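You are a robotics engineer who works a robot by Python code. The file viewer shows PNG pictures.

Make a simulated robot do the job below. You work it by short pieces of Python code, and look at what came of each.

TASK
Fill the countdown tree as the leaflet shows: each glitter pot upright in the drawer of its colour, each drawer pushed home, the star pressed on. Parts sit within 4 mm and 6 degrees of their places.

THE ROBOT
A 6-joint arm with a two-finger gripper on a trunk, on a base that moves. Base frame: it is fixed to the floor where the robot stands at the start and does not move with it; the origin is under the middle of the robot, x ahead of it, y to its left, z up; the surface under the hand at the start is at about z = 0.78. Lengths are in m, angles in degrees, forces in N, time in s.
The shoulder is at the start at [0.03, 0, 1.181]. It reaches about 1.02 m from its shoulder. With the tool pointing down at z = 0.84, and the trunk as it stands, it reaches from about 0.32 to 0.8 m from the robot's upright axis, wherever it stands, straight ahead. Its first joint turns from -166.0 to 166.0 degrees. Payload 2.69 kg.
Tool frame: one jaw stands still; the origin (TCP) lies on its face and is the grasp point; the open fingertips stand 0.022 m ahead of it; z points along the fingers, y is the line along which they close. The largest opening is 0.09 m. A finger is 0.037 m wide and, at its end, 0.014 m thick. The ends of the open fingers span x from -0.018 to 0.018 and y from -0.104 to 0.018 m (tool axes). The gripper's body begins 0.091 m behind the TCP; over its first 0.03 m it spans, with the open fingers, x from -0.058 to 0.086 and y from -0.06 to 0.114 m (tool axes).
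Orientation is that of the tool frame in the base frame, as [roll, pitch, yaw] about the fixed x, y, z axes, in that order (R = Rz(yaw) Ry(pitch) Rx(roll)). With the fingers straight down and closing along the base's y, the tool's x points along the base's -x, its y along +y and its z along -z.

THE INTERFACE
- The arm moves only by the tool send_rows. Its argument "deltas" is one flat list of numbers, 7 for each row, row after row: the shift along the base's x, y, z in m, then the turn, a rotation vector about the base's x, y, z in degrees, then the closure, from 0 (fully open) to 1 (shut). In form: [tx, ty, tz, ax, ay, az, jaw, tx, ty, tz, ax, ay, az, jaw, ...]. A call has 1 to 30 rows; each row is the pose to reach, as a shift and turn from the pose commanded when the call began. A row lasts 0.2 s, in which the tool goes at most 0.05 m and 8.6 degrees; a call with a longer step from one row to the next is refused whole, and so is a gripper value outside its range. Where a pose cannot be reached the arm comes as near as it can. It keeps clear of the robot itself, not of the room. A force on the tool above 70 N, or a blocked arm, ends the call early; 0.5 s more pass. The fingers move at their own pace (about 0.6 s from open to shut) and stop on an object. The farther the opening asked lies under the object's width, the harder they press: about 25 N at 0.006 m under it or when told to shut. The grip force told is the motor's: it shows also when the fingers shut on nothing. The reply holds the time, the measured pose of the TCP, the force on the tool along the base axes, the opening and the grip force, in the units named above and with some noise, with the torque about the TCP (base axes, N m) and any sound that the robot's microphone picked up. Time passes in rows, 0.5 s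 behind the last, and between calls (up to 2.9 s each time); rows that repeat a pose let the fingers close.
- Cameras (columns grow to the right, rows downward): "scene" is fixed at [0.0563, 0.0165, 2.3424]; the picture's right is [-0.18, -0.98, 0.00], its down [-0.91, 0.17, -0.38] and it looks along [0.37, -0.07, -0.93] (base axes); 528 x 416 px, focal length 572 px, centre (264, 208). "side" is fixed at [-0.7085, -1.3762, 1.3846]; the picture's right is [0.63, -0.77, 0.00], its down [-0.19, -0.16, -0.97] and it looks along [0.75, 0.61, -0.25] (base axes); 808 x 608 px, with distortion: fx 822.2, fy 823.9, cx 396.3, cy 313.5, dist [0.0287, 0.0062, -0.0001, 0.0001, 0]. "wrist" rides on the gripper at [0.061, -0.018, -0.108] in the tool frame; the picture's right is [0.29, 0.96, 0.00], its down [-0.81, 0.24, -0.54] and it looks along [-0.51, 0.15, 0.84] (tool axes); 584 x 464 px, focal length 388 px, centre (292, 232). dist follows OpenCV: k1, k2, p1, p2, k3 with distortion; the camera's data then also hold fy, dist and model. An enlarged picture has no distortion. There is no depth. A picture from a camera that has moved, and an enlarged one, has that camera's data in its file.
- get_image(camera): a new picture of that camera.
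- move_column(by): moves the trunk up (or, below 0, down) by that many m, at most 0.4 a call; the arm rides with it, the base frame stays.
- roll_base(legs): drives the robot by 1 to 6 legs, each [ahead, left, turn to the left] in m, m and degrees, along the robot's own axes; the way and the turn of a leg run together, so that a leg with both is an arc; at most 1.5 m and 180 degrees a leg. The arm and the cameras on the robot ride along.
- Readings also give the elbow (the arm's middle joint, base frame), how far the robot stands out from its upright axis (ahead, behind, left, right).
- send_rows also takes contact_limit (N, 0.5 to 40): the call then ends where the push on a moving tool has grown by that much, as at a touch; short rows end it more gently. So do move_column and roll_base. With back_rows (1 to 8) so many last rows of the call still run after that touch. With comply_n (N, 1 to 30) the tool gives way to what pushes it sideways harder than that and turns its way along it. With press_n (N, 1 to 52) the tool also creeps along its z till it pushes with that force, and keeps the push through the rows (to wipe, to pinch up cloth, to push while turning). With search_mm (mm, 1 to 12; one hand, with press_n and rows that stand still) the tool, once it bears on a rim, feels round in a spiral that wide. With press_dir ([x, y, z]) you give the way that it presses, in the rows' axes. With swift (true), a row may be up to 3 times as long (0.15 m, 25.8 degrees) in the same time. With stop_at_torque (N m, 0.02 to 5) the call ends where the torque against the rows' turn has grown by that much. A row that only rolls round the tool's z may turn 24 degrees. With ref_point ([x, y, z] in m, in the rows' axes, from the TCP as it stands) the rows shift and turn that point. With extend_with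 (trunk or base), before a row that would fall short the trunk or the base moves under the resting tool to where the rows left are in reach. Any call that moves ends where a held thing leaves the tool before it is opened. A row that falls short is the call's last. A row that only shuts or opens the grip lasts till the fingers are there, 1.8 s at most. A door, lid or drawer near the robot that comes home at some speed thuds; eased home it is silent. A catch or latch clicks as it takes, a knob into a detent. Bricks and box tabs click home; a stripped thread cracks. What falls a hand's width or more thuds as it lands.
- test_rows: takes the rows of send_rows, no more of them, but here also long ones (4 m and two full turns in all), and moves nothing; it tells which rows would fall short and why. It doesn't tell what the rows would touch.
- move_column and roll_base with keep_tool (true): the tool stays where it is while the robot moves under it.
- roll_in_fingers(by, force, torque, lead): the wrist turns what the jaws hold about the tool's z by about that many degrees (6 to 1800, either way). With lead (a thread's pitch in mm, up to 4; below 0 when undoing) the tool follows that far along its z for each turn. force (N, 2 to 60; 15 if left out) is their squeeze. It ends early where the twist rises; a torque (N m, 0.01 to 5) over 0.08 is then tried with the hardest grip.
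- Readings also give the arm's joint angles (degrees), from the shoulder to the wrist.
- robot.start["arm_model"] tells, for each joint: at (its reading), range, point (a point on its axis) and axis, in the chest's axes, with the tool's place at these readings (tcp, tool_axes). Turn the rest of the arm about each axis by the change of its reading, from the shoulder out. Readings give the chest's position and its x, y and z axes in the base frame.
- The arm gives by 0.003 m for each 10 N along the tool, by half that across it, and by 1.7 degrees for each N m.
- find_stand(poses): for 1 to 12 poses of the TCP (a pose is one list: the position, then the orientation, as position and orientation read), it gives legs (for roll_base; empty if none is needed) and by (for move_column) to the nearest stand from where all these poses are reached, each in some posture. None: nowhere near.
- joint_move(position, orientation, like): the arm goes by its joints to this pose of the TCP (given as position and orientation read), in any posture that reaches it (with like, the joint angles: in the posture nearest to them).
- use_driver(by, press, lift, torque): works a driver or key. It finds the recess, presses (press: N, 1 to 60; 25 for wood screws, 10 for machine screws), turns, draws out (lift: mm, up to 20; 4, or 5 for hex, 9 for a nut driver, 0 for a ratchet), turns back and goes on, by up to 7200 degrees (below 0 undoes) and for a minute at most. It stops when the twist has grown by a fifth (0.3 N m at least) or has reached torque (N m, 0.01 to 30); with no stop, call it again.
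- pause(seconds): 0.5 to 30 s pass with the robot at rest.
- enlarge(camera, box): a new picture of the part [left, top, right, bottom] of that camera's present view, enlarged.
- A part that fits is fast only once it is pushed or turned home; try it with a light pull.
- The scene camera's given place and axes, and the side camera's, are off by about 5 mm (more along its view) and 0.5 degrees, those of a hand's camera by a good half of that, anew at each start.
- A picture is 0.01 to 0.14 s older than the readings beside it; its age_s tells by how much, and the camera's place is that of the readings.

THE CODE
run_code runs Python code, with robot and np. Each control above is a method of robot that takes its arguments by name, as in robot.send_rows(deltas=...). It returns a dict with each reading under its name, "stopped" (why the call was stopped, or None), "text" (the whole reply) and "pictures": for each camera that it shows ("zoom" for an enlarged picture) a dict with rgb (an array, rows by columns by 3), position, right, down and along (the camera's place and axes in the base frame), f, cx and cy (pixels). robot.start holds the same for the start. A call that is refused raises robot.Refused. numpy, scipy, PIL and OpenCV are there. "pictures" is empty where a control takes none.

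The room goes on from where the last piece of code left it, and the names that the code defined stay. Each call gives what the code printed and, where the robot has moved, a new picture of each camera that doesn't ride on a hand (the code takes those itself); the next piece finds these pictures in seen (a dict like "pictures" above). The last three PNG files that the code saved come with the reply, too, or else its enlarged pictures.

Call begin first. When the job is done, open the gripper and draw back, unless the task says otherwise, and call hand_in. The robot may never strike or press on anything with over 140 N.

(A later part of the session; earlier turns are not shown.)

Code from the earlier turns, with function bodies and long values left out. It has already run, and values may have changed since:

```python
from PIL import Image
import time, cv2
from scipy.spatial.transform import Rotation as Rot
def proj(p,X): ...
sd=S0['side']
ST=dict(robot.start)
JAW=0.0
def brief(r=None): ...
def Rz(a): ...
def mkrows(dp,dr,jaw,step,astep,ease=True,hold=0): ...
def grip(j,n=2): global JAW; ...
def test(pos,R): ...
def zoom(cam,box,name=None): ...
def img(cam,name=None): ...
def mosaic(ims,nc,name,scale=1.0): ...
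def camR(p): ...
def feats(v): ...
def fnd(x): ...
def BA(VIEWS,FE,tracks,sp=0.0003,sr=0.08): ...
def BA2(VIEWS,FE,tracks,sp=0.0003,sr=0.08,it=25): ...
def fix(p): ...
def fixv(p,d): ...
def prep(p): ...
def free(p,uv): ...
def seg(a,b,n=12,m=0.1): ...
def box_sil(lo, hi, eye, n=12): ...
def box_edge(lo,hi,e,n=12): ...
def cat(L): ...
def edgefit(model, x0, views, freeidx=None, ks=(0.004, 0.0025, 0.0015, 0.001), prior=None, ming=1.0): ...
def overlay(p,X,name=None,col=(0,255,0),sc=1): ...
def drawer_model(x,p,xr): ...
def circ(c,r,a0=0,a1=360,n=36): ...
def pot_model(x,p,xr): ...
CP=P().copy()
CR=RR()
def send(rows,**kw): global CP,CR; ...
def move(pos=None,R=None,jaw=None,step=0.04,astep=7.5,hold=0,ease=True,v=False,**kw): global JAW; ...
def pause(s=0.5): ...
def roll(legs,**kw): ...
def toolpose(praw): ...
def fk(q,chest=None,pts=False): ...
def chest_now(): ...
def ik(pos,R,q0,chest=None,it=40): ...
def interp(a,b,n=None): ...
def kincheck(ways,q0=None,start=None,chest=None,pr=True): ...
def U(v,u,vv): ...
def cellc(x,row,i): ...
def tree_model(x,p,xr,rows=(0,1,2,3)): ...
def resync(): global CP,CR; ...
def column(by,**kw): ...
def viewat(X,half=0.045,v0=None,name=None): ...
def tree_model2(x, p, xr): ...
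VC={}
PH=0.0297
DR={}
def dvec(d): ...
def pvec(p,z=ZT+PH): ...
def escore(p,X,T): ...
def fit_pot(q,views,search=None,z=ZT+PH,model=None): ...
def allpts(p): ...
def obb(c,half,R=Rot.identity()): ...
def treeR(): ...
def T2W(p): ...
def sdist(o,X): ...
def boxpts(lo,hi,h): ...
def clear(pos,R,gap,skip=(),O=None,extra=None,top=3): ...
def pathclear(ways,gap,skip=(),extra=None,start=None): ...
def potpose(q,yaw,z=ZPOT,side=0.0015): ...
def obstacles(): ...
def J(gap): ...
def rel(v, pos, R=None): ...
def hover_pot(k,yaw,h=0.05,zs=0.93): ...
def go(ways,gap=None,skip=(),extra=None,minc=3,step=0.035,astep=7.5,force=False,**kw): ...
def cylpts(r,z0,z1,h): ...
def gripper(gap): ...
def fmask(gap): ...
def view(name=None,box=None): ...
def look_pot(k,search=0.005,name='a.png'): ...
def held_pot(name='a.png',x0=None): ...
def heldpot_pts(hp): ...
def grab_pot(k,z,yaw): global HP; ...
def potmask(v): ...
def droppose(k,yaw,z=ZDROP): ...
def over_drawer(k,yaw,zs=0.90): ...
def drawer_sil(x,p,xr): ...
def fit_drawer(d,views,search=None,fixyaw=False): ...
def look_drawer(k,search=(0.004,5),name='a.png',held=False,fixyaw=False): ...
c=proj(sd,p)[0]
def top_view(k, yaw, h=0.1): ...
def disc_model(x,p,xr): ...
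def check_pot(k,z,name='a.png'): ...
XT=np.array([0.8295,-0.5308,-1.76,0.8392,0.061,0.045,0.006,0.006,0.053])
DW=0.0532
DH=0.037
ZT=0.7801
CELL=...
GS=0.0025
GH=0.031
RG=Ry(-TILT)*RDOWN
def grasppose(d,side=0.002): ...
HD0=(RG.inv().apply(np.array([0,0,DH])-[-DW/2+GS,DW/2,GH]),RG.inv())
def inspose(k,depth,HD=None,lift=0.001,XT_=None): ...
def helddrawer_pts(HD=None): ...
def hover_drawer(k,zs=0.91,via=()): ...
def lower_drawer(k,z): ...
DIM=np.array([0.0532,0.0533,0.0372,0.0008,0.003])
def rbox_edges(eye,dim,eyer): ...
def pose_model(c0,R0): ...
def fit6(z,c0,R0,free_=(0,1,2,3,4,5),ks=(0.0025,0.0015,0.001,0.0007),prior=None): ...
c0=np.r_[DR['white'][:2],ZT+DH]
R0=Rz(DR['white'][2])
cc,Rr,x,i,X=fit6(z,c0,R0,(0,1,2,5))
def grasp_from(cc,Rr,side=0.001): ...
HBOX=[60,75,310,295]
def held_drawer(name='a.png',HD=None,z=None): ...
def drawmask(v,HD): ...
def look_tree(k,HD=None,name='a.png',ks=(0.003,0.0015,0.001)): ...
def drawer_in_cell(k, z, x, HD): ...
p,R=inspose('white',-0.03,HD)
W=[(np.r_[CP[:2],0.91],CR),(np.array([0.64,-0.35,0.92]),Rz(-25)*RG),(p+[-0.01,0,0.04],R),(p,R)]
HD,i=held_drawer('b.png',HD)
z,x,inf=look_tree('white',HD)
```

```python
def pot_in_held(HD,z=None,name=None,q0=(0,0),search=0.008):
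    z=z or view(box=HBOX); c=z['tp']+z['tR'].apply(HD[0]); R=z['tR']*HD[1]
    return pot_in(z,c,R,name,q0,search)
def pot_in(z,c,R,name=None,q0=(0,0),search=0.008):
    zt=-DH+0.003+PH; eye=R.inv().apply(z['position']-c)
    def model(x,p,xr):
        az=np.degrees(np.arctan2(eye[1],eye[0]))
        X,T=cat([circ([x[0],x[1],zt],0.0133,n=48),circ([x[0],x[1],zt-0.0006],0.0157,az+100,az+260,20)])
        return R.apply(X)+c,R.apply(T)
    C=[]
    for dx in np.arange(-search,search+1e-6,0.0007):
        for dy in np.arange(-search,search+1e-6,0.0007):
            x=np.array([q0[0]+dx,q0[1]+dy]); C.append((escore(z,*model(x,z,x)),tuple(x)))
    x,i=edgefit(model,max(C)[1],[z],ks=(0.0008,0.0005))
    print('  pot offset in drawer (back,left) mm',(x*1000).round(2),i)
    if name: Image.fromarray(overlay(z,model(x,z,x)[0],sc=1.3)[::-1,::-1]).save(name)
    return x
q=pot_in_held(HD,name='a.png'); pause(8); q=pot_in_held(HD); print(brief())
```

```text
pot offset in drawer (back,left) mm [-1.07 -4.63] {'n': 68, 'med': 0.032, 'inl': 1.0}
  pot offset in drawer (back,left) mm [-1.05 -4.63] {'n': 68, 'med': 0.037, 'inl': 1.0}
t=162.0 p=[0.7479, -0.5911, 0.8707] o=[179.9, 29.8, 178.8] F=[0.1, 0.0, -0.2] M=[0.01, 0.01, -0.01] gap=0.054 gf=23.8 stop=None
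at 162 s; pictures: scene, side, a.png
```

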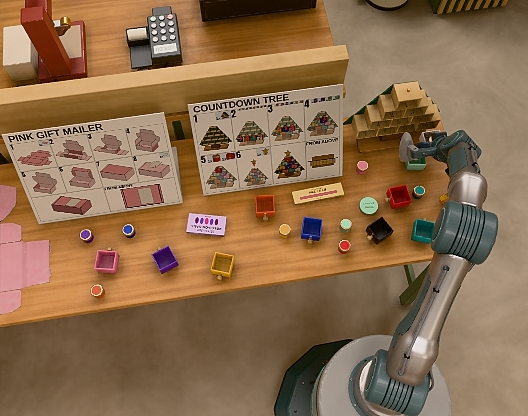

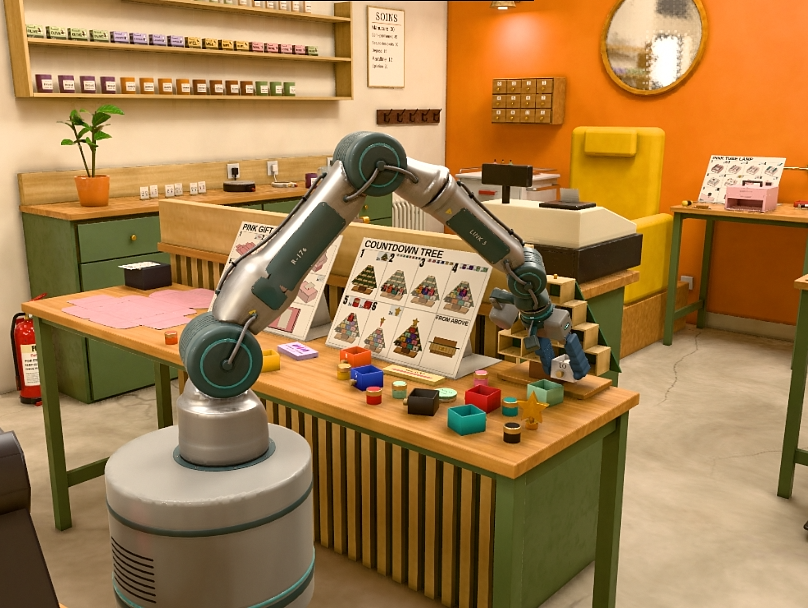

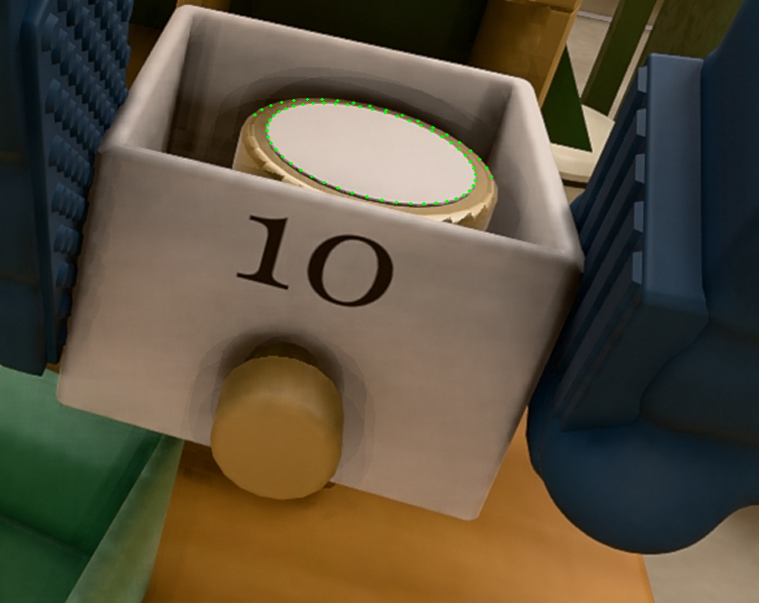

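```python
resync()
go([(CP+[-0.02,0,0.035],CR)],extra=helddrawer_pts(HD),step=0.006); q=pot_in_held(HD,q0=q,search=0.004)
p0=CP.copy(); R0=CR
for st in (0.008,0.025):
    print('step',st)
    go([(p0+[0,0.08,0],R0)],extra=helddrawer_pts(HD),step=st); q=pot_in_held(HD,q0=q,search=0.004)
    go([(p0,R0)],extra=helddrawer_pts(HD),step=0.008); q=pot_in_held(HD,q0=q,search=0.004)
print(ST['joint angles'])
```

```text
pot offset in drawer (back,left) mm [-0.81 -4.66] {'n': 66, 'med': 0.097, 'inl': 0.98}
step 0.008
  pot offset in drawer (back,left) mm [-1.2  -4.63] {'n': 68, 'med': 0.048, 'inl': 1.0}
  pot offset in drawer (back,left) mm [-0.85 -4.66] {'n': 67, 'med': 0.095, 'inl': 0.99}
step 0.025
  pot offset in drawer (back,left) mm [-1.21 -4.63] {'n': 68, 'med': 0.047, 'inl': 1.0}
  pot offset in drawer (back,left) mm [-0.85 -4.66] {'n': 67, 'med': 0.097, 'inl': 0.99}
[30.3, 30.7, 0.0, 96.9, 29.8, 29.0, -52.2]
at 175 s; pictures: scene, side, 259_zoom.png, 261_zoom.png, 263_zoom.png
```

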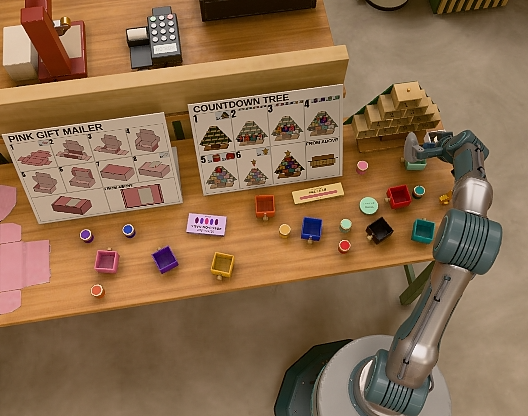

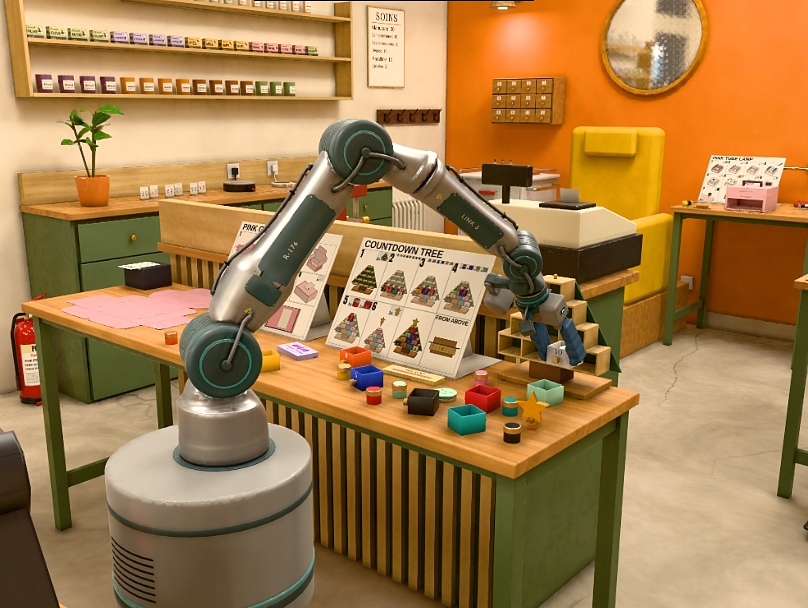

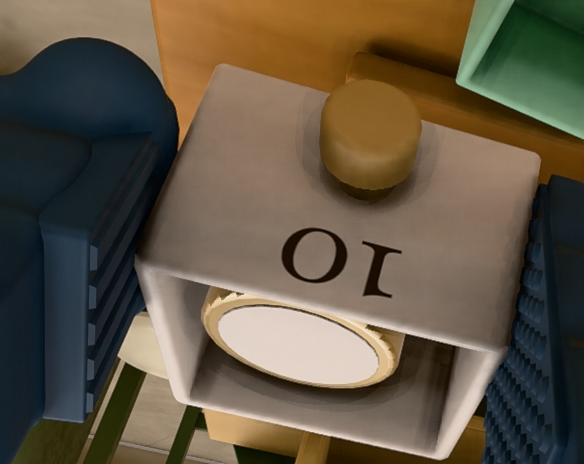

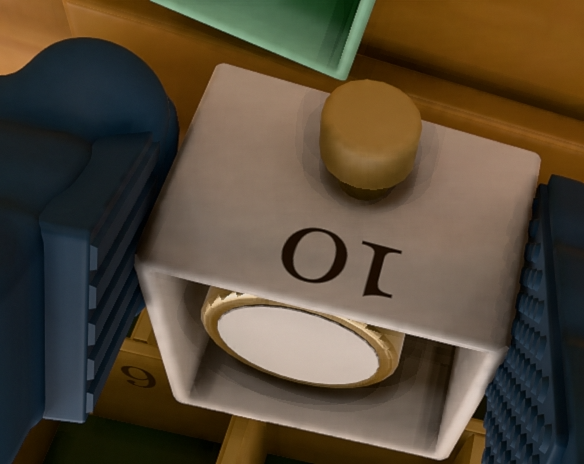

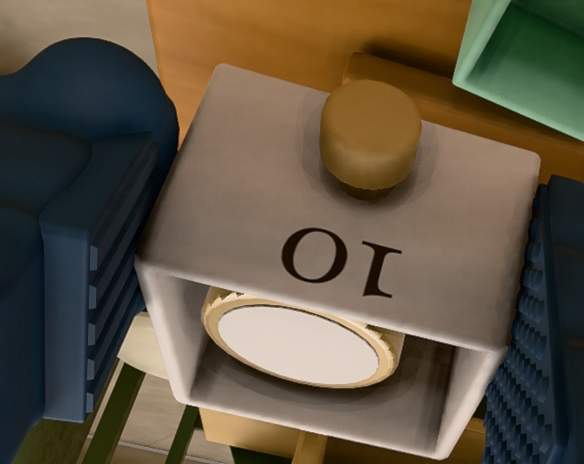

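```python
resync(); go([([0.70,-0.58,0.93],CR)],extra=helddrawer_pts(HD),step=0.008)
P0=CP.copy(); R0=CR; C0=P0+R0.apply(HD[0])
def tilted(th,dirw):
    # tilt so that world direction dirw goes down
    ax=np.cross([0,0,1],dirw); Rt=Rot.from_rotvec(ax/np.linalg.norm(ax)*th,degrees=True)
    return C0+Rt.apply(P0-C0),Rt*R0
def jiggle(dirw,a=0.01):
    d=np.array(dirw)*a
    send([np.r_[-d,0,0,0,JAW],np.r_[0,0,0,0,0,0,JAW],np.r_[0,0,0,0,0,0,JAW]])
dirw=(R0*HD[1]).apply([0.18,0.98,0]); dirw[2]=0; dirw/=np.linalg.norm(dirw)
q0=pot_in_held(HD,q0=q,search=0.004)
for th in np.arange(6,25,2.0):
    go([tilted(th,dirw)],extra=helddrawer_pts(HD),step=0.003,astep=1.0); jiggle(dirw)
    print(th,ST['joint angles'][5],end=''); q=pot_in_held(HD,q0=q,search=0.006)
    if np.linalg.norm(q-q0)>0.0006 and abs(q[1]-q0[1])>0.0003: break
pot_in_held(HD,q0=q,search=0.002,name='a.png');
```

```text
pot offset in drawer (back,left) mm [-0.79 -4.66] {'n': 66, 'med': 0.104, 'inl': 0.98}
6.0 25.8  pot offset in drawer (back,left) mm [-0.76 -4.66] {'n': 65, 'med': 0.114, 'inl': 0.97}
8.0 24.6  pot offset in drawer (back,left) mm [-0.75 -4.66] {'n': 66, 'med': 0.123, 'inl': 0.95}
10.0 22.9  pot offset in drawer (back,left) mm [-0.74 -4.52] {'n': 66, 'med': 0.117, 'inl': 0.97}
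12.0 22.3  pot offset in drawer (back,left) mm [-0.54 -3.54] {'n': 67, 'med': 0.117, 'inl': 0.97}
  pot offset in drawer (back,left) mm [-0.51 -3.53] {'n': 67, 'med': 0.13, 'inl': 0.96}
at 185 s; pictures: scene, side, a.png
```

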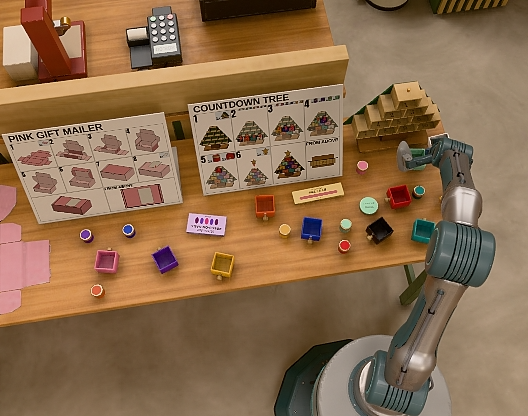

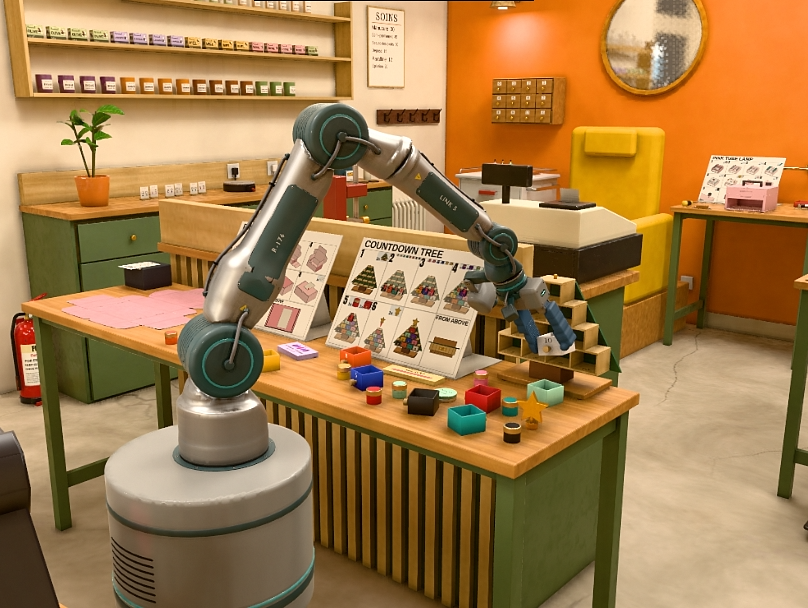

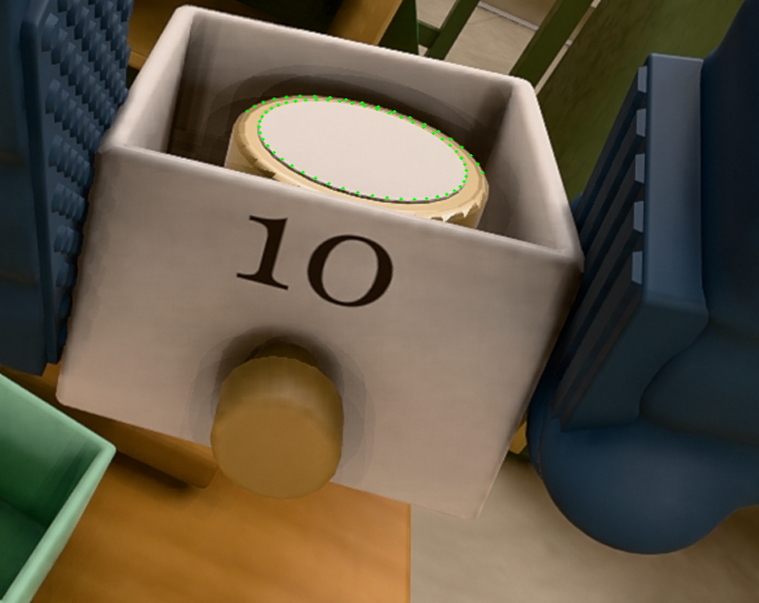

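```python
for n in range(6):
    if q[1]>-0.0006: break
    jiggle(dirw); q=pot_in_held(HD,q0=q,search=0.004)
go([(P0,R0)],extra=helddrawer_pts(HD),step=0.002,astep=1.0); q=pot_in_held(HD,q0=q,search=0.003)
HD,i=held_drawer('b.png',HD)
p,R=inspose('white',-0.012,HD)
print(go([(p+[-0.02,0,0.01],R),(p,R)],extra=helddrawer_pts(HD),step=0.008,astep=2))
z,x,inf=look_tree('white',HD); drawer_in_cell('white',z,x,HD); q=pot_in_held(HD,q0=q,search=0.003)
```

```text
pot offset in drawer (back,left) mm [1.73 1.14] {'n': 30, 'med': 0.213, 'inl': 0.97}
  pot offset in drawer (back,left) mm [1.34 4.18] {'n': 66, 'med': 0.119, 'inl': 0.98}
held drawer: off nominal mm [-1.4   0.82  0.62] deg [-0.19  0.03 -0.42] {'n': 68, 'med': 0.056, 'inl': 1.0}
(12.0, 'held', 'tree0')
tree [ 0.8294 -0.5308 -1.7341  0.8384] vs XT mm [-0.1 -0.  -0.8] yaw 0.03 {'n': 82, 'med': 0.007, 'inl': 1.0} tp-CP [-0.2 -0.5 -0.5]
  back face in cell mm [-12.11  -0.45   0.18] deg [-0.01  0.13  0.05]
  pot offset in drawer (back,left) mm [1.08 4.15] {'n': 68, 'med': 0.037, 'inl': 1.0}
at 193 s; pictures: scene, side, b.png, a.png
```

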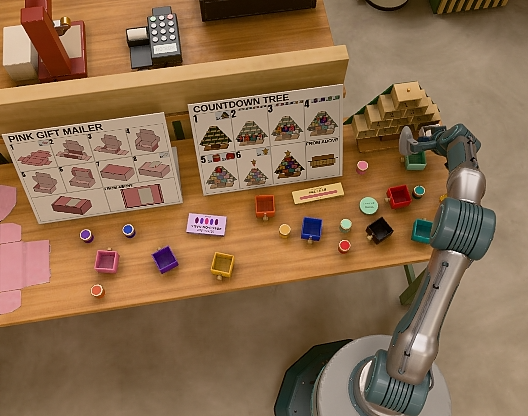

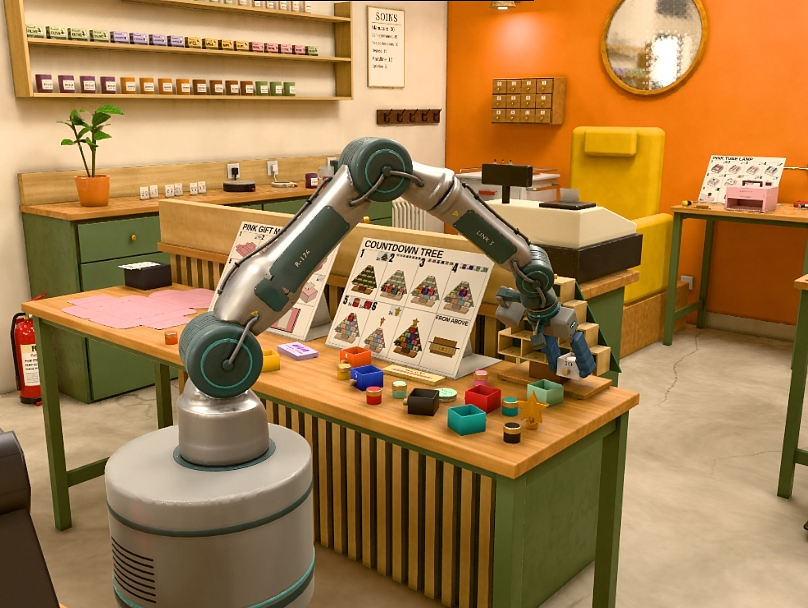

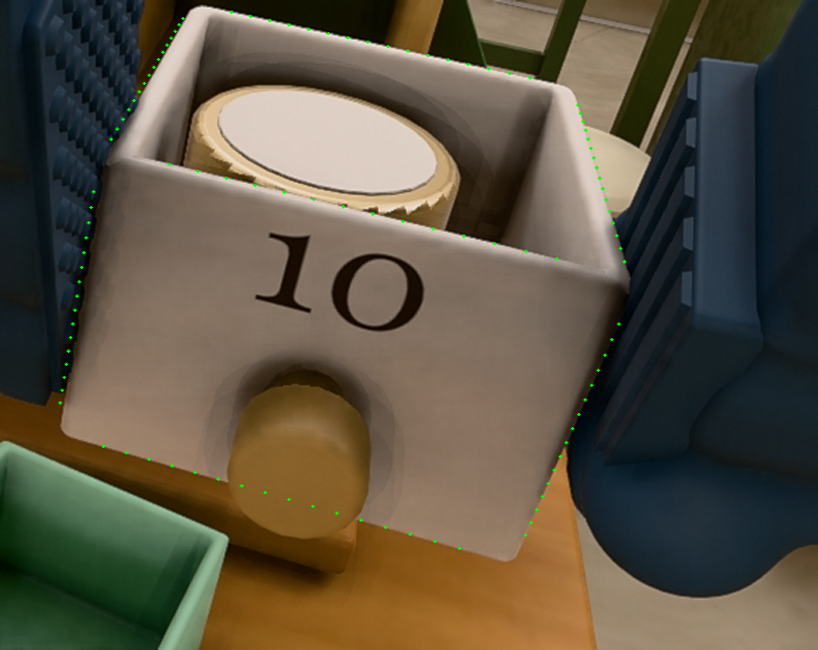

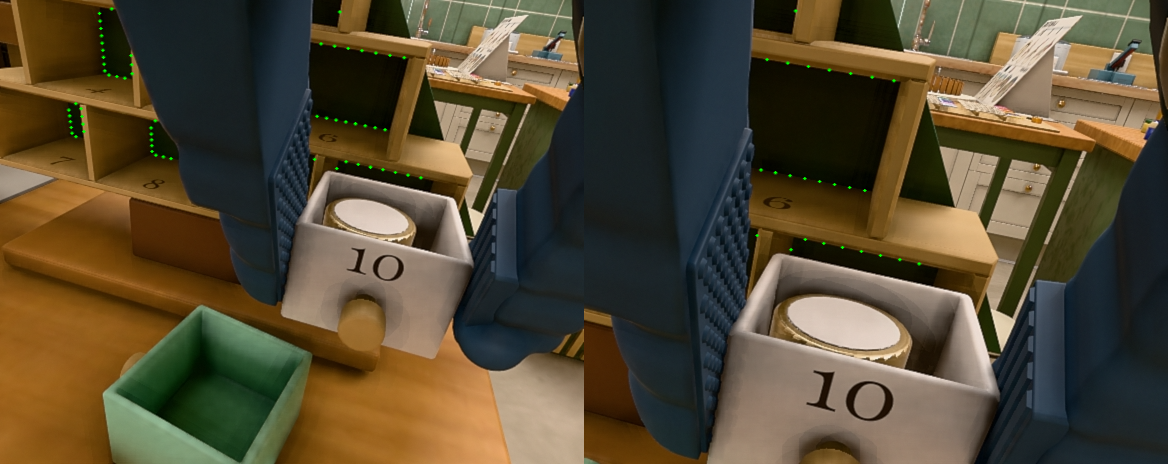

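```python
def recentre(q,tol=0.0009,th0=8.5,nmax=40):
    global P0,R0,C0
    P0=CP.copy(); R0=CR; C0=P0+R0.apply(HD[0]); th=th0; last=None
    for n in range(nmax):
        if np.linalg.norm(q)<tol: break
        d=(R0*HD[1]).apply(np.r_[-q,0]); d[2]=0; d/=np.linalg.norm(d)
        if last is not None and d@last>0.9: d=last
        if last is not None and d@last<0: th=th0
        go([tilted(th,d)],extra=helddrawer_pts(HD),step=0.002,astep=1.0); last=d; jiggle(d,0.012)
        print('%.1f'%th,end=''); q2=pot_in_held(HD,q0=q,search=0.005); s=np.linalg.norm(q2-q); q=q2
        if s<0.00015 and th<10.4: th+=0.5
        if s>0.001: th-=0.7
    go([(P0,R0)],extra=helddrawer_pts(HD),step=0.002,astep=1.0)
    return pot_in_held(HD,q0=q,search=0.004,name='a.png')
go([(CP+[-0.02,0,0.0],CR),([0.70,-0.58,0.93],CR)],extra=helddrawer_pts(HD),step=0.008)
q=pot_in_held(HD,q0=q,search=0.003)
q=recentre(q)
```

```text
pot offset in drawer (back,left) mm [1.47 4.12] {'n': 66, 'med': 0.111, 'inl': 0.97}
8.5  pot offset in drawer (back,left) mm [1.47 4.14] {'n': 67, 'med': 0.095, 'inl': 0.96}
9.0  pot offset in drawer (back,left) mm [1.44 4.1 ] {'n': 67, 'med': 0.097, 'inl': 0.97}
9.5  pot offset in drawer (back,left) mm [1.44 4.08] {'n': 67, 'med': 0.102, 'inl': 0.97}
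10.0  pot offset in drawer (back,left) mm [1.25 3.84] {'n': 67, 'med': 0.083, 'inl': 1.0}
10.0  pot offset in drawer (back,left) mm [1.32 3.79] {'n': 67, 'med': 0.102, 'inl': 0.97}
10.5  pot offset in drawer (back,left) mm [1.13 3.78] {'n': 67, 'med': 0.066, 'inl': 1.0}
10.5  pot offset in drawer (back,left) mm [1.28 3.68] {'n': 67, 'med': 0.095, 'inl': 0.97}
10.5  pot offset in drawer (back,left) mm [1.03 3.12] {'n': 67, 'med': 0.093, 'inl': 0.99}
10.5  pot offset in drawer (back,left) mm [0.66 2.39] {'n': 67, 'med': 0.075, 'inl': 1.0}
10.5  pot offset in drawer (back,left) mm [0.76 2.28] {'n': 67, 'med': 0.107, 'inl': 0.97}
10.5  pot offset in drawer (back,left) mm [0.63 2.16] {'n': 67, 'med': 0.078, 'inl': 0.99}
10.5  pot offset in drawer (back,left) mm [0.7  2.05] {'n': 67, 'med': 0.105, 'inl': 0.97}
10.5  pot offset in drawer (back,left) mm [0.42 1.51] {'n': 67, 'med': 0.081, 'inl': 0.97}
10.5  pot offset in drawer (back,left) mm [0.48 1.42] {'n': 67, 'med': 0.101, 'inl': 0.96}
10.5  pot offset in drawer (back,left) mm [0.34 1.33] {'n': 67, 'med': 0.081, 'inl': 0.99}
10.5  pot offset in drawer (back,left) mm [0.28 1.2 ] {'n': 67, 'med': 0.076, 'inl': 0.99}
10.5  pot offset in drawer (back,left) mm [0.02 0.57] {'n': 66, 'med': 0.071, 'inl': 1.0}
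  pot offset in drawer (back,left) mm [0.15 0.52] {'n': 66, 'med': 0.086, 'inl': 1.0}
at 222 s; pictures: scene, side, a.png
```

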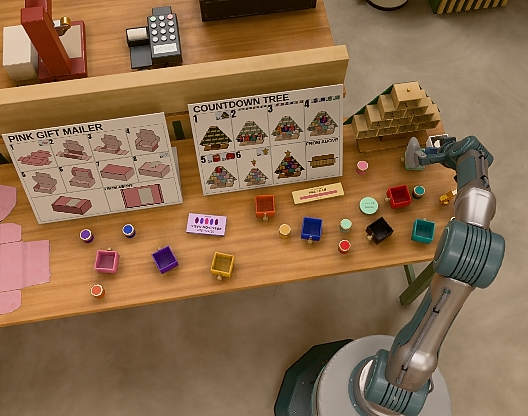

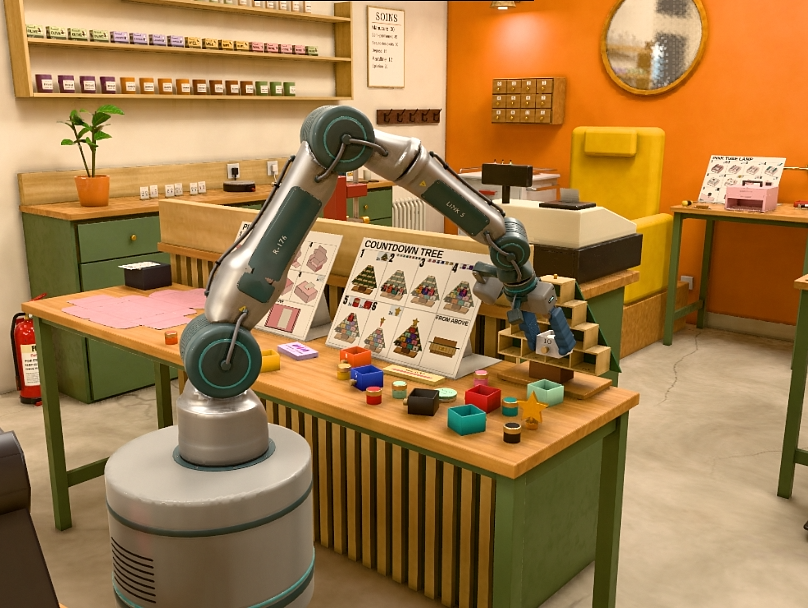

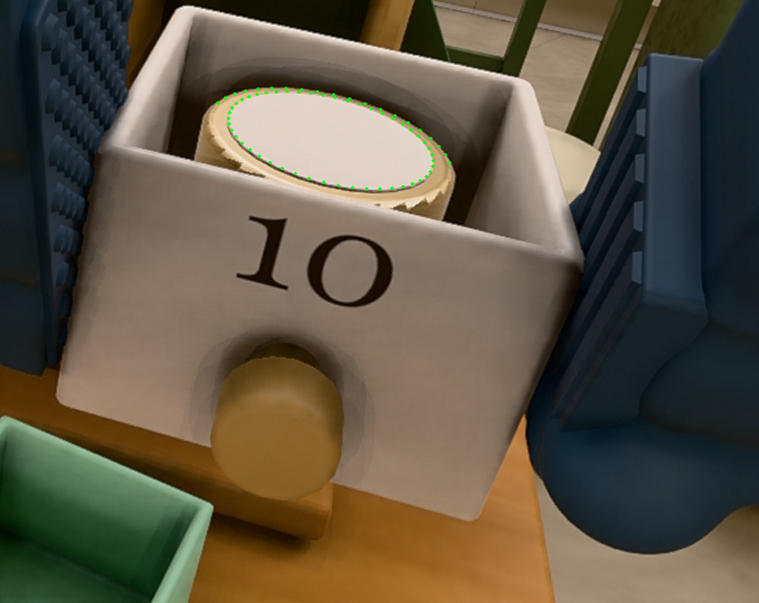

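```python
def align(k,depth,name='a.png',tol=0.00055,n=4):
    for it in range(n):
        z,x,inf=look_tree(k,HD,name=name); b,a=drawer_in_cell(k,z,x,HD)
        if inf['n']<25 or inf['inl']<0.75: raise RuntimeError('tree fit poor')
        if abs(b[1])<tol and abs(b[2])<tol and abs(b[0]-depth)<0.0015 and np.abs(a).max()<0.7: break
        if it==n-1: break
        step_to(k,z,x,depth)
    return z,x,b,a
def step_to(k,z,x,depth,step=0.003,lim=2.5,lift=0.0009):
    x=x.copy(); x[2]=XT[2]+np.clip(x[2]-XT[2],-0.25,0.25) if abs(x[2]-XT[2])<0.6 else x[2]
    p,R=inspose(k,depth,HD,lift,x)
    dR=R*z['tR'].inv()
    if np.degrees(dR.magnitude())<0.5:
        # keep the present turn, aim the drawer's back face
        back=HD[0]+HD[1].apply([DW/2,0,-DH/2]); p=p+R.apply(back)-z['tR'].apply(back); dR=Rot.identity()
    return move(rel(z,p),dR*CR,step=step,astep=1,contact_limit=lim)
p,R=inspose('white',-0.005,HD)
print(go([(p+[-0.025,0,0.008],R),(p,R)],extra=helddrawer_pts(HD),step=0.008,astep=2,minc=2))
HD,i=held_drawer(None,HD)
z,x,b,a=align('white',-0.004)
c=proj(sd,p)[0]; zoom('side',[c[0]-40,c[1]-35,c[0]+55,c[1]+36],'c.png');
```

```text
(5.0, 'held', 'tree0')
held drawer: off nominal mm [-1.35  0.74  0.56] deg [-0.32  0.18 -0.7 ] {'n': 68, 'med': 0.054, 'inl': 1.0}
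tree [ 0.8288 -0.5312 -1.7501  0.8399] vs XT mm [-0.7 -0.4  0.7] yaw 0.01 {'n': 76, 'med': 0.088, 'inl': 1.0} tp-CP [-0.3 -2.1  1.5]
  back face in cell mm [-4.43 -1.81  0.74] deg [-0.09 -0.03 -0.18]
tree [ 0.8301 -0.53   -1.6656  0.8397] vs XT mm [0.6 0.8 0.5] yaw 0.09 {'n': 87, 'med': 0.059, 'inl': 1.0} tp-CP [-0.1 -0.8  1.2]
  back face in cell mm [-5.28  0.   -0.11] deg [-0.13 -0.02 -0.29]
at 228 s; pictures: scene, side, a.png, c.png
```

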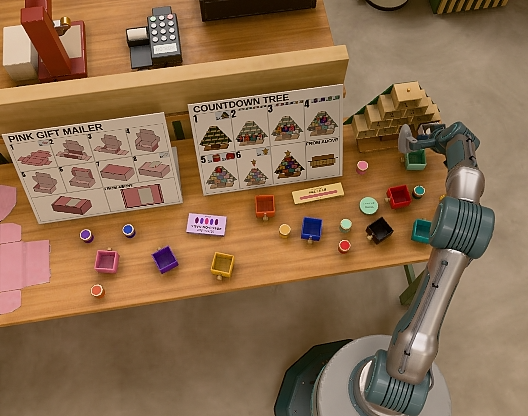

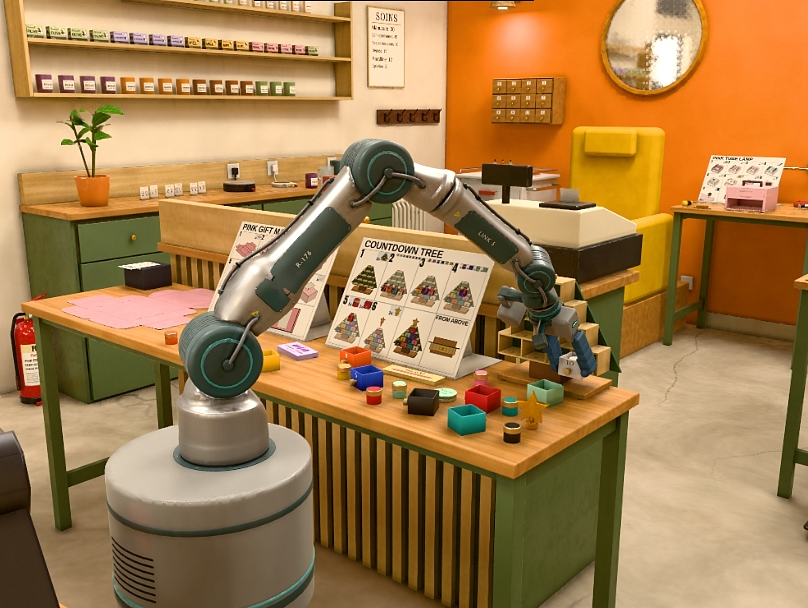

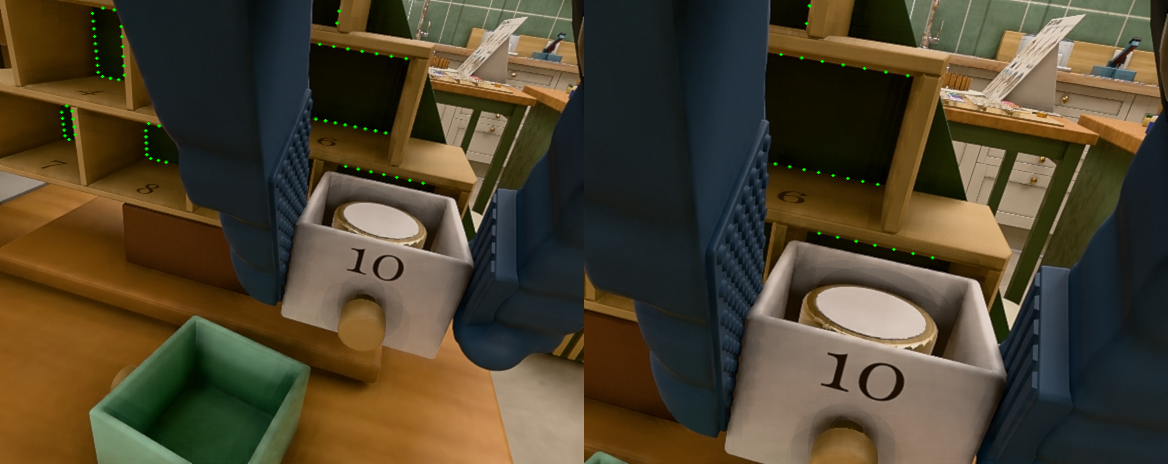

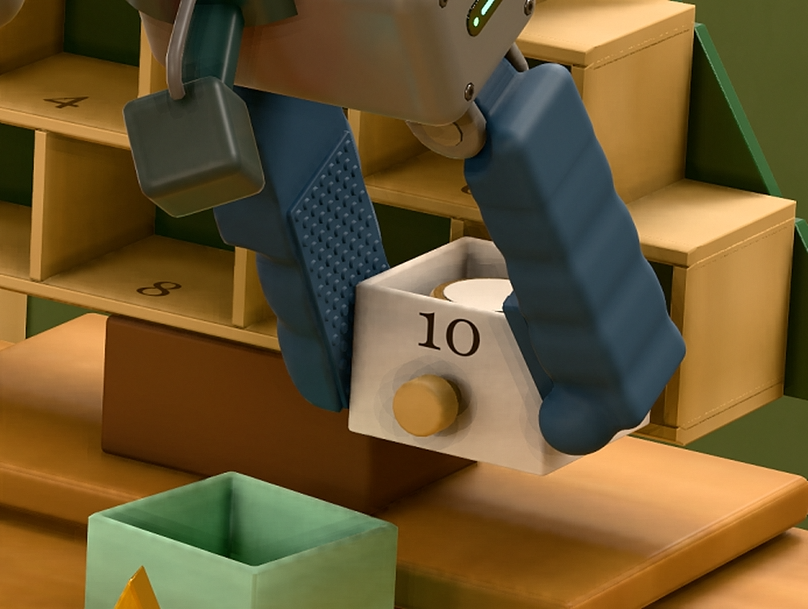

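```python
r=step_to('white',z,x,0.007,step=0.002); print(brief())
z,x,inf=look_tree('white',HD,name='b.png'); b,a=drawer_in_cell('white',z,x,HD); print(ST['force'])
if not r['stopped']:
    r=step_to('white',z,x,0.0195,step=0.002); print(brief())
    z,x,inf=look_tree('white',HD); b,a=drawer_in_cell('white',z,x,HD); print(ST['force'])
zoom('side',[c[0]-40,c[1]-35,c[0]+55,c[1]+36],'c.png');
```

```text
STOP: stopped in row 6: the force on the tool changed by as much as was asked; the commanded pose now lies on the row's line, as far along as the tool got
t=229.5 p=[0.7772, -0.5946, 0.871] o=[179.8, 30.1, 178.5] F=[-0.8, -0.4, 1.1] M=[0.0, 0.03, -0.01] gap=0.054 gf=24.1 stop=stopped in row 6: the force on the tool changed by as much as was asked; the commanded pose now lies on the row's line, as far along as the tool got
tree [ 0.831  -0.5319 -1.8271  0.8393] vs XT mm [ 1.5 -1.1  0.1] yaw -0.07 {'n': 75, 'med': 0.075, 'inl': 1.0} tp-CP [-0.1 -0.  -0. ]
  back face in cell mm [-0.1  -0.29  0.2 ] deg [-0.18  0.03 -0.21]
[-0.1, -0.8, 0.9]
at 230 s; pictures: scene, side, b.png, c.png
```

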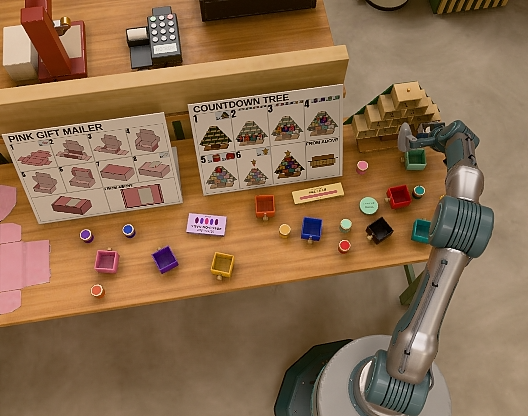

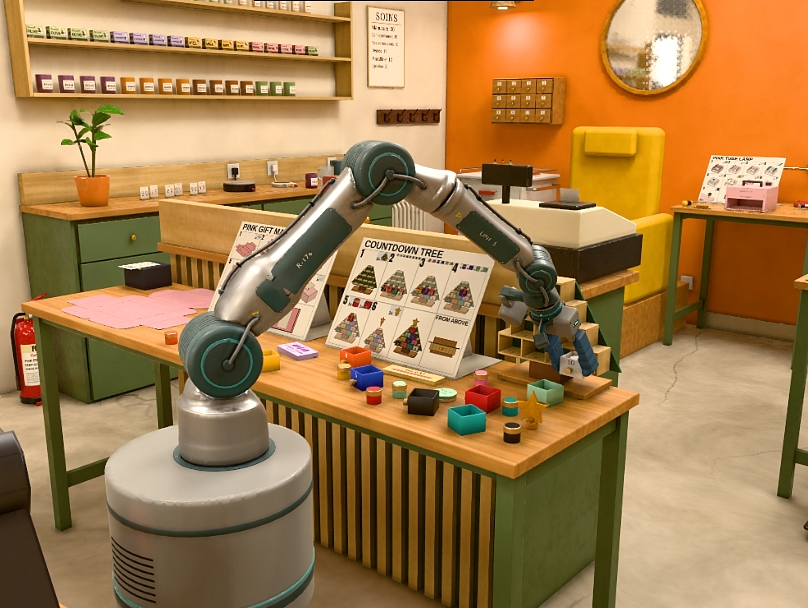

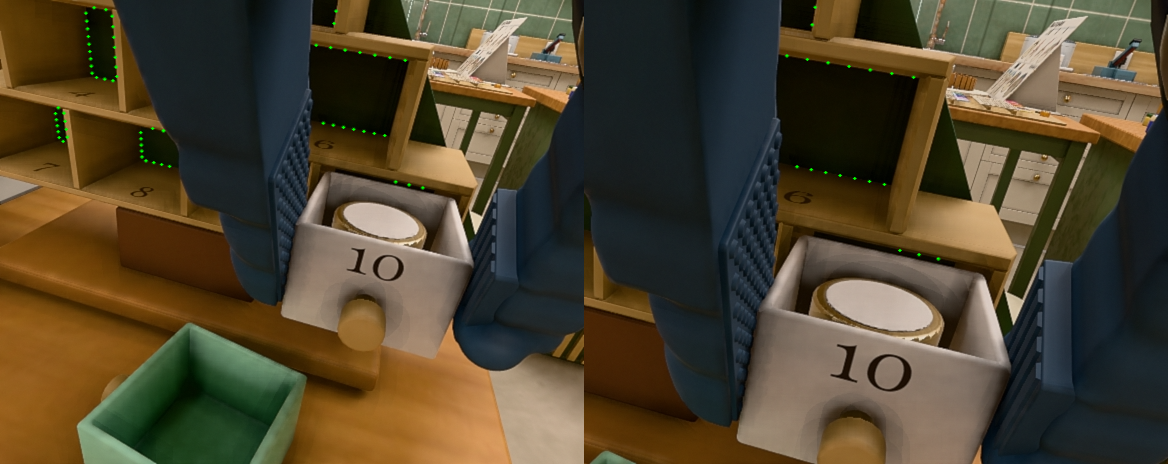

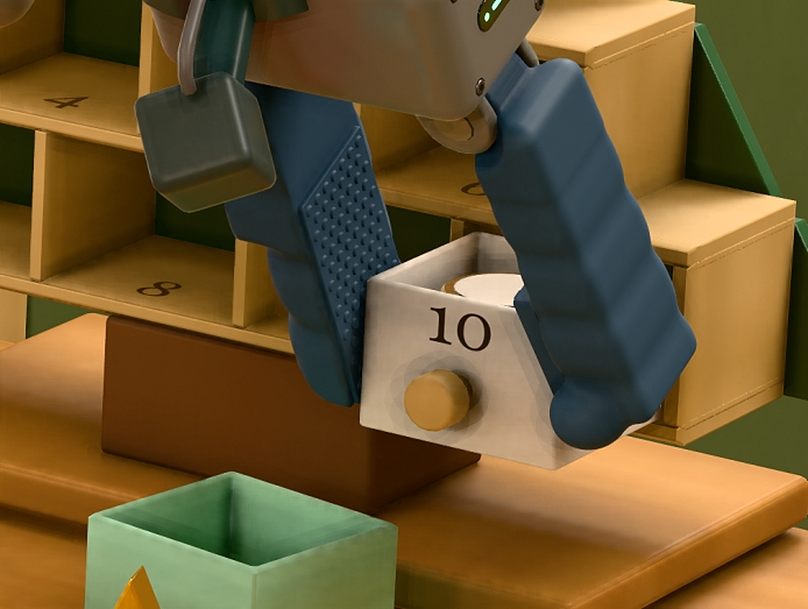

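```python
pause(4); print(brief())
zc=view(box=[95,235,285,320]); 
Hc=zc['tp']+zc['tR'].apply(HD[0]); HR=zc['tR']*HD[1]
r_,i_=CELL['white']; cy=cellc(x,r_,i_); zf=x[3]
E=cat([seg([0.0015,cy-0.0275,zf+0.039],[0.0015,cy+0.0275,zf+0.039],25,0),seg([0.0015,cy-0.0275,zf],[0.0015,cy-0.0275,zf+0.039],20,0),seg([0.0015,cy+0.0275,zf],[0.0015,cy+0.0275,zf+0.039],20,0)])[0]
E=Rz(x[2]).apply(E)+[x[0],x[1],0]
mosaic([cv2.resize(zc['rgb'],None,fx=1.5,fy=1.5,interpolation=cv2.INTER_CUBIC)[::-1,::-1],overlay(zc,E,sc=1.5)[::-1,::-1]],2,'a.png')
zoom('side',[570,345,615,380],'c.png');
```

```text
t=234.0 p=[0.7773, -0.5945, 0.871] o=[179.8, 30.1, 178.5] F=[-1.6, -0.3, 0.3] M=[-0.04, -0.01, -0.03] gap=0.054 gf=24.3 stop=None
at 234 s; pictures: scene, side, a.png, c.png
```

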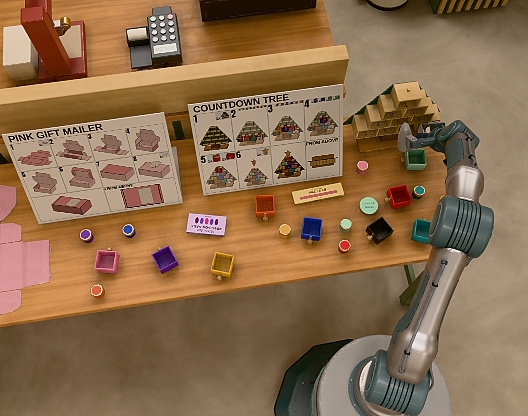

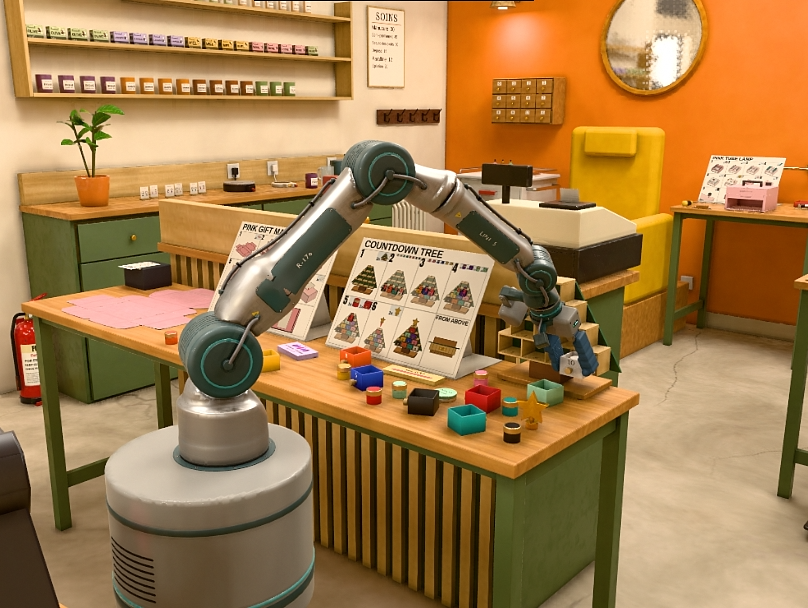

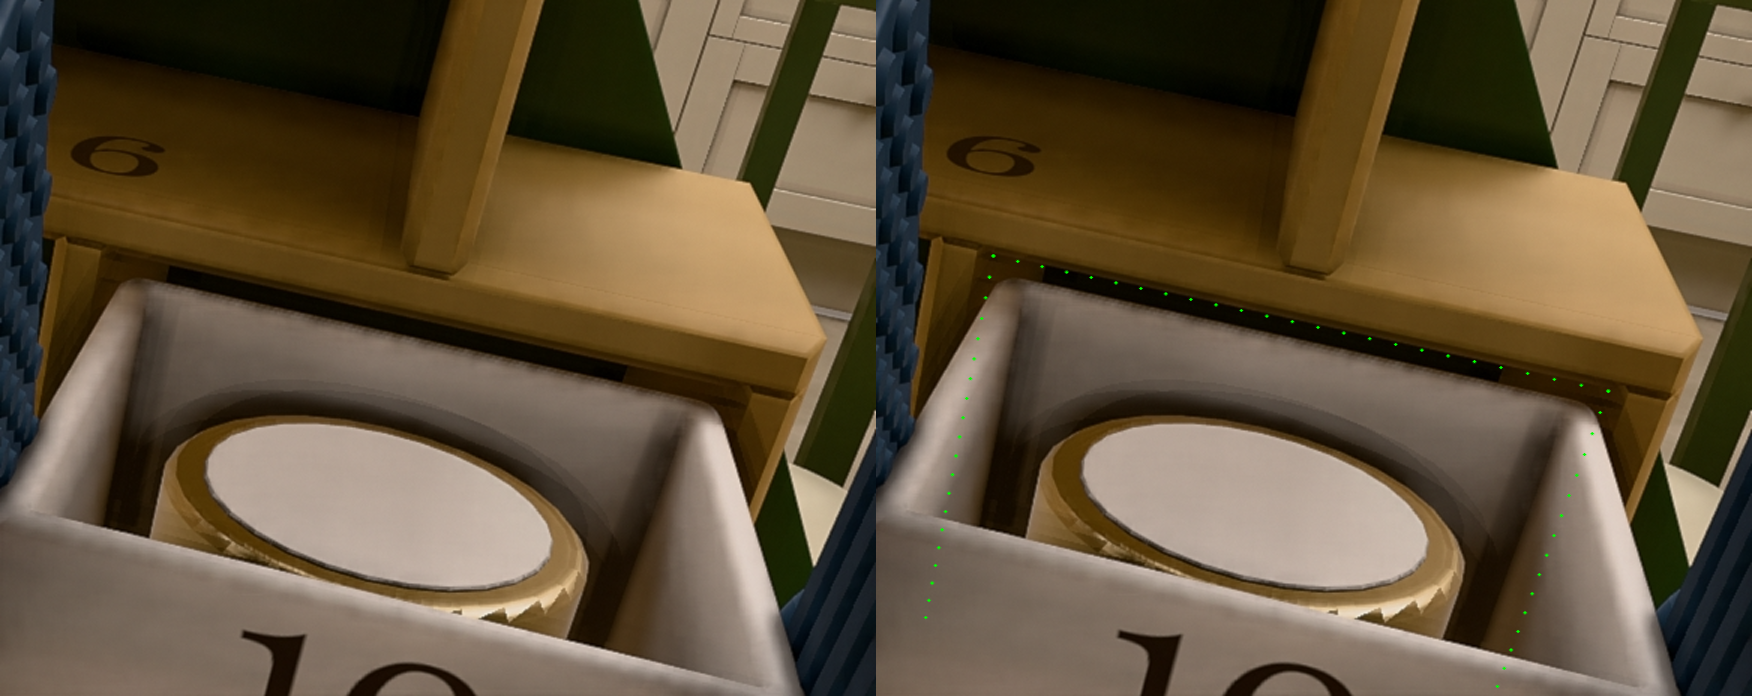

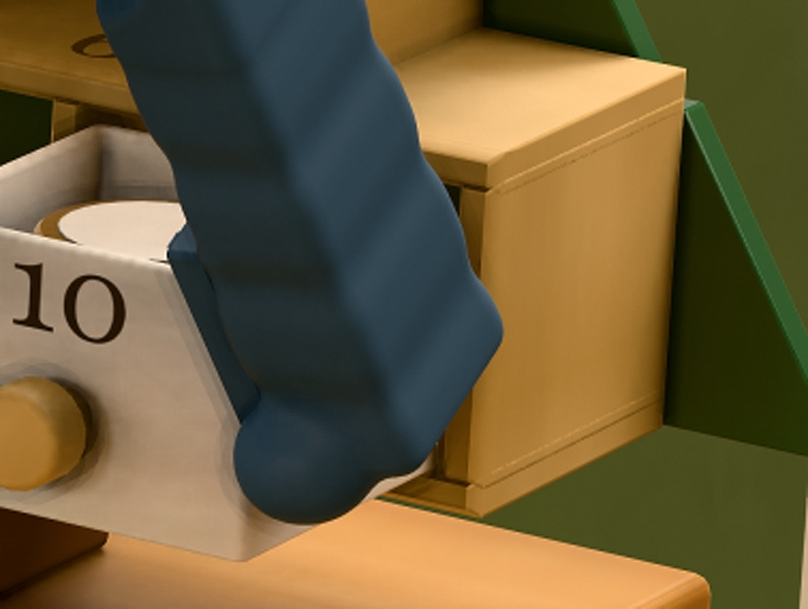

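```python
r=pause(2); print(r['text'])
move(CP+Rz(XT[2]).apply([-0.003,0,0.0008]),step=0.002)
z,x,inf=look_tree('white',HD,name=None); b,a=drawer_in_cell('white',z,x,HD)
LIFT=0.0016
r=step_to('white',z,x,0.007,step=0.002,lift=LIFT); print(brief())
z,x,inf=look_tree('white',HD,name='b.png'); b,a=drawer_in_cell('white',z,x,HD); print(pause(2)['text'][:200])
```

```text
clock: 236.0
position: [0.7773, -0.5945, 0.871]
orientation: [179.8, 30.2, 178.5]
force: [0.5, 0.4, 1.2]
mean force: [-1.07, 0.09, 1.27]
moment: [-0.02, -0.02, -0.01]
finger_gap: 0.054
grasp_force: 23.4
joint angles: [28.4, 38.6, 0.0, 88.6, 28.9, 28.4, -49.5]
elbow: [0.3701, -0.4374, 1.2773]
trunk travel left (down, up): [-0.05, 0.49]
robot x, y, heading: [0.0886, -0.3059, 0.2]
stands out: [0.71, 0.27, 0.27, 0.365]
chest position: [0.0931, -0.3052, 0.9817]
chest axes: [[1.0, 0.0019, -0.003], [-0.0019, 1.0, 0.0014], [0.003, -0.0014, 1.0]]
tree [ 0.8304 -0.5309 -1.7203  0.839 ] vs XT mm [ 0.9 -0.1 -0.2] yaw 0.04 {'n': 72, 'med': 0.092, 'inl': 1.0} tp-CP [-0.9  1.3 -0.8]
  back face in cell mm [-3.51  0.12  0.55] deg [ 0.   -0.   -0.21]
t=239.2 p=[0.7861, -0.5959, 0.871] o=[179.8, 30.3, 178.7] F=[-1.0, -0.6, 1.2] M=[-0.02, -0.05, 0.05] gap=0.054 gf=23.9 stop=None
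tree [ 0.8284 -0.5301 -1.8355  0.8391] vs XT mm [-1.1  0.7 -0.1] yaw -0.08 {'n': 72, 'med': 0.093, 'inl': 1.0} tp-CP [-2.1  1.6 -1.1]
  back face in cell mm [ 8.16 -0.35  0.29] deg [-0.02 -0.1  -0.07]
clock: 241.7
position: [0.786, -0.596, 0.8709]
orientation: [179.8, 30.3, 178.7]
force: [0.3, 1.6, 1.5]
mean force: [0.2, 0.83, 1.34]
moment: [0.02, -0.07, 0.01]
finger_gap: 0.054
grasp_force: 23.5
jo
at 242 s; pictures: scene, side, b.png
```

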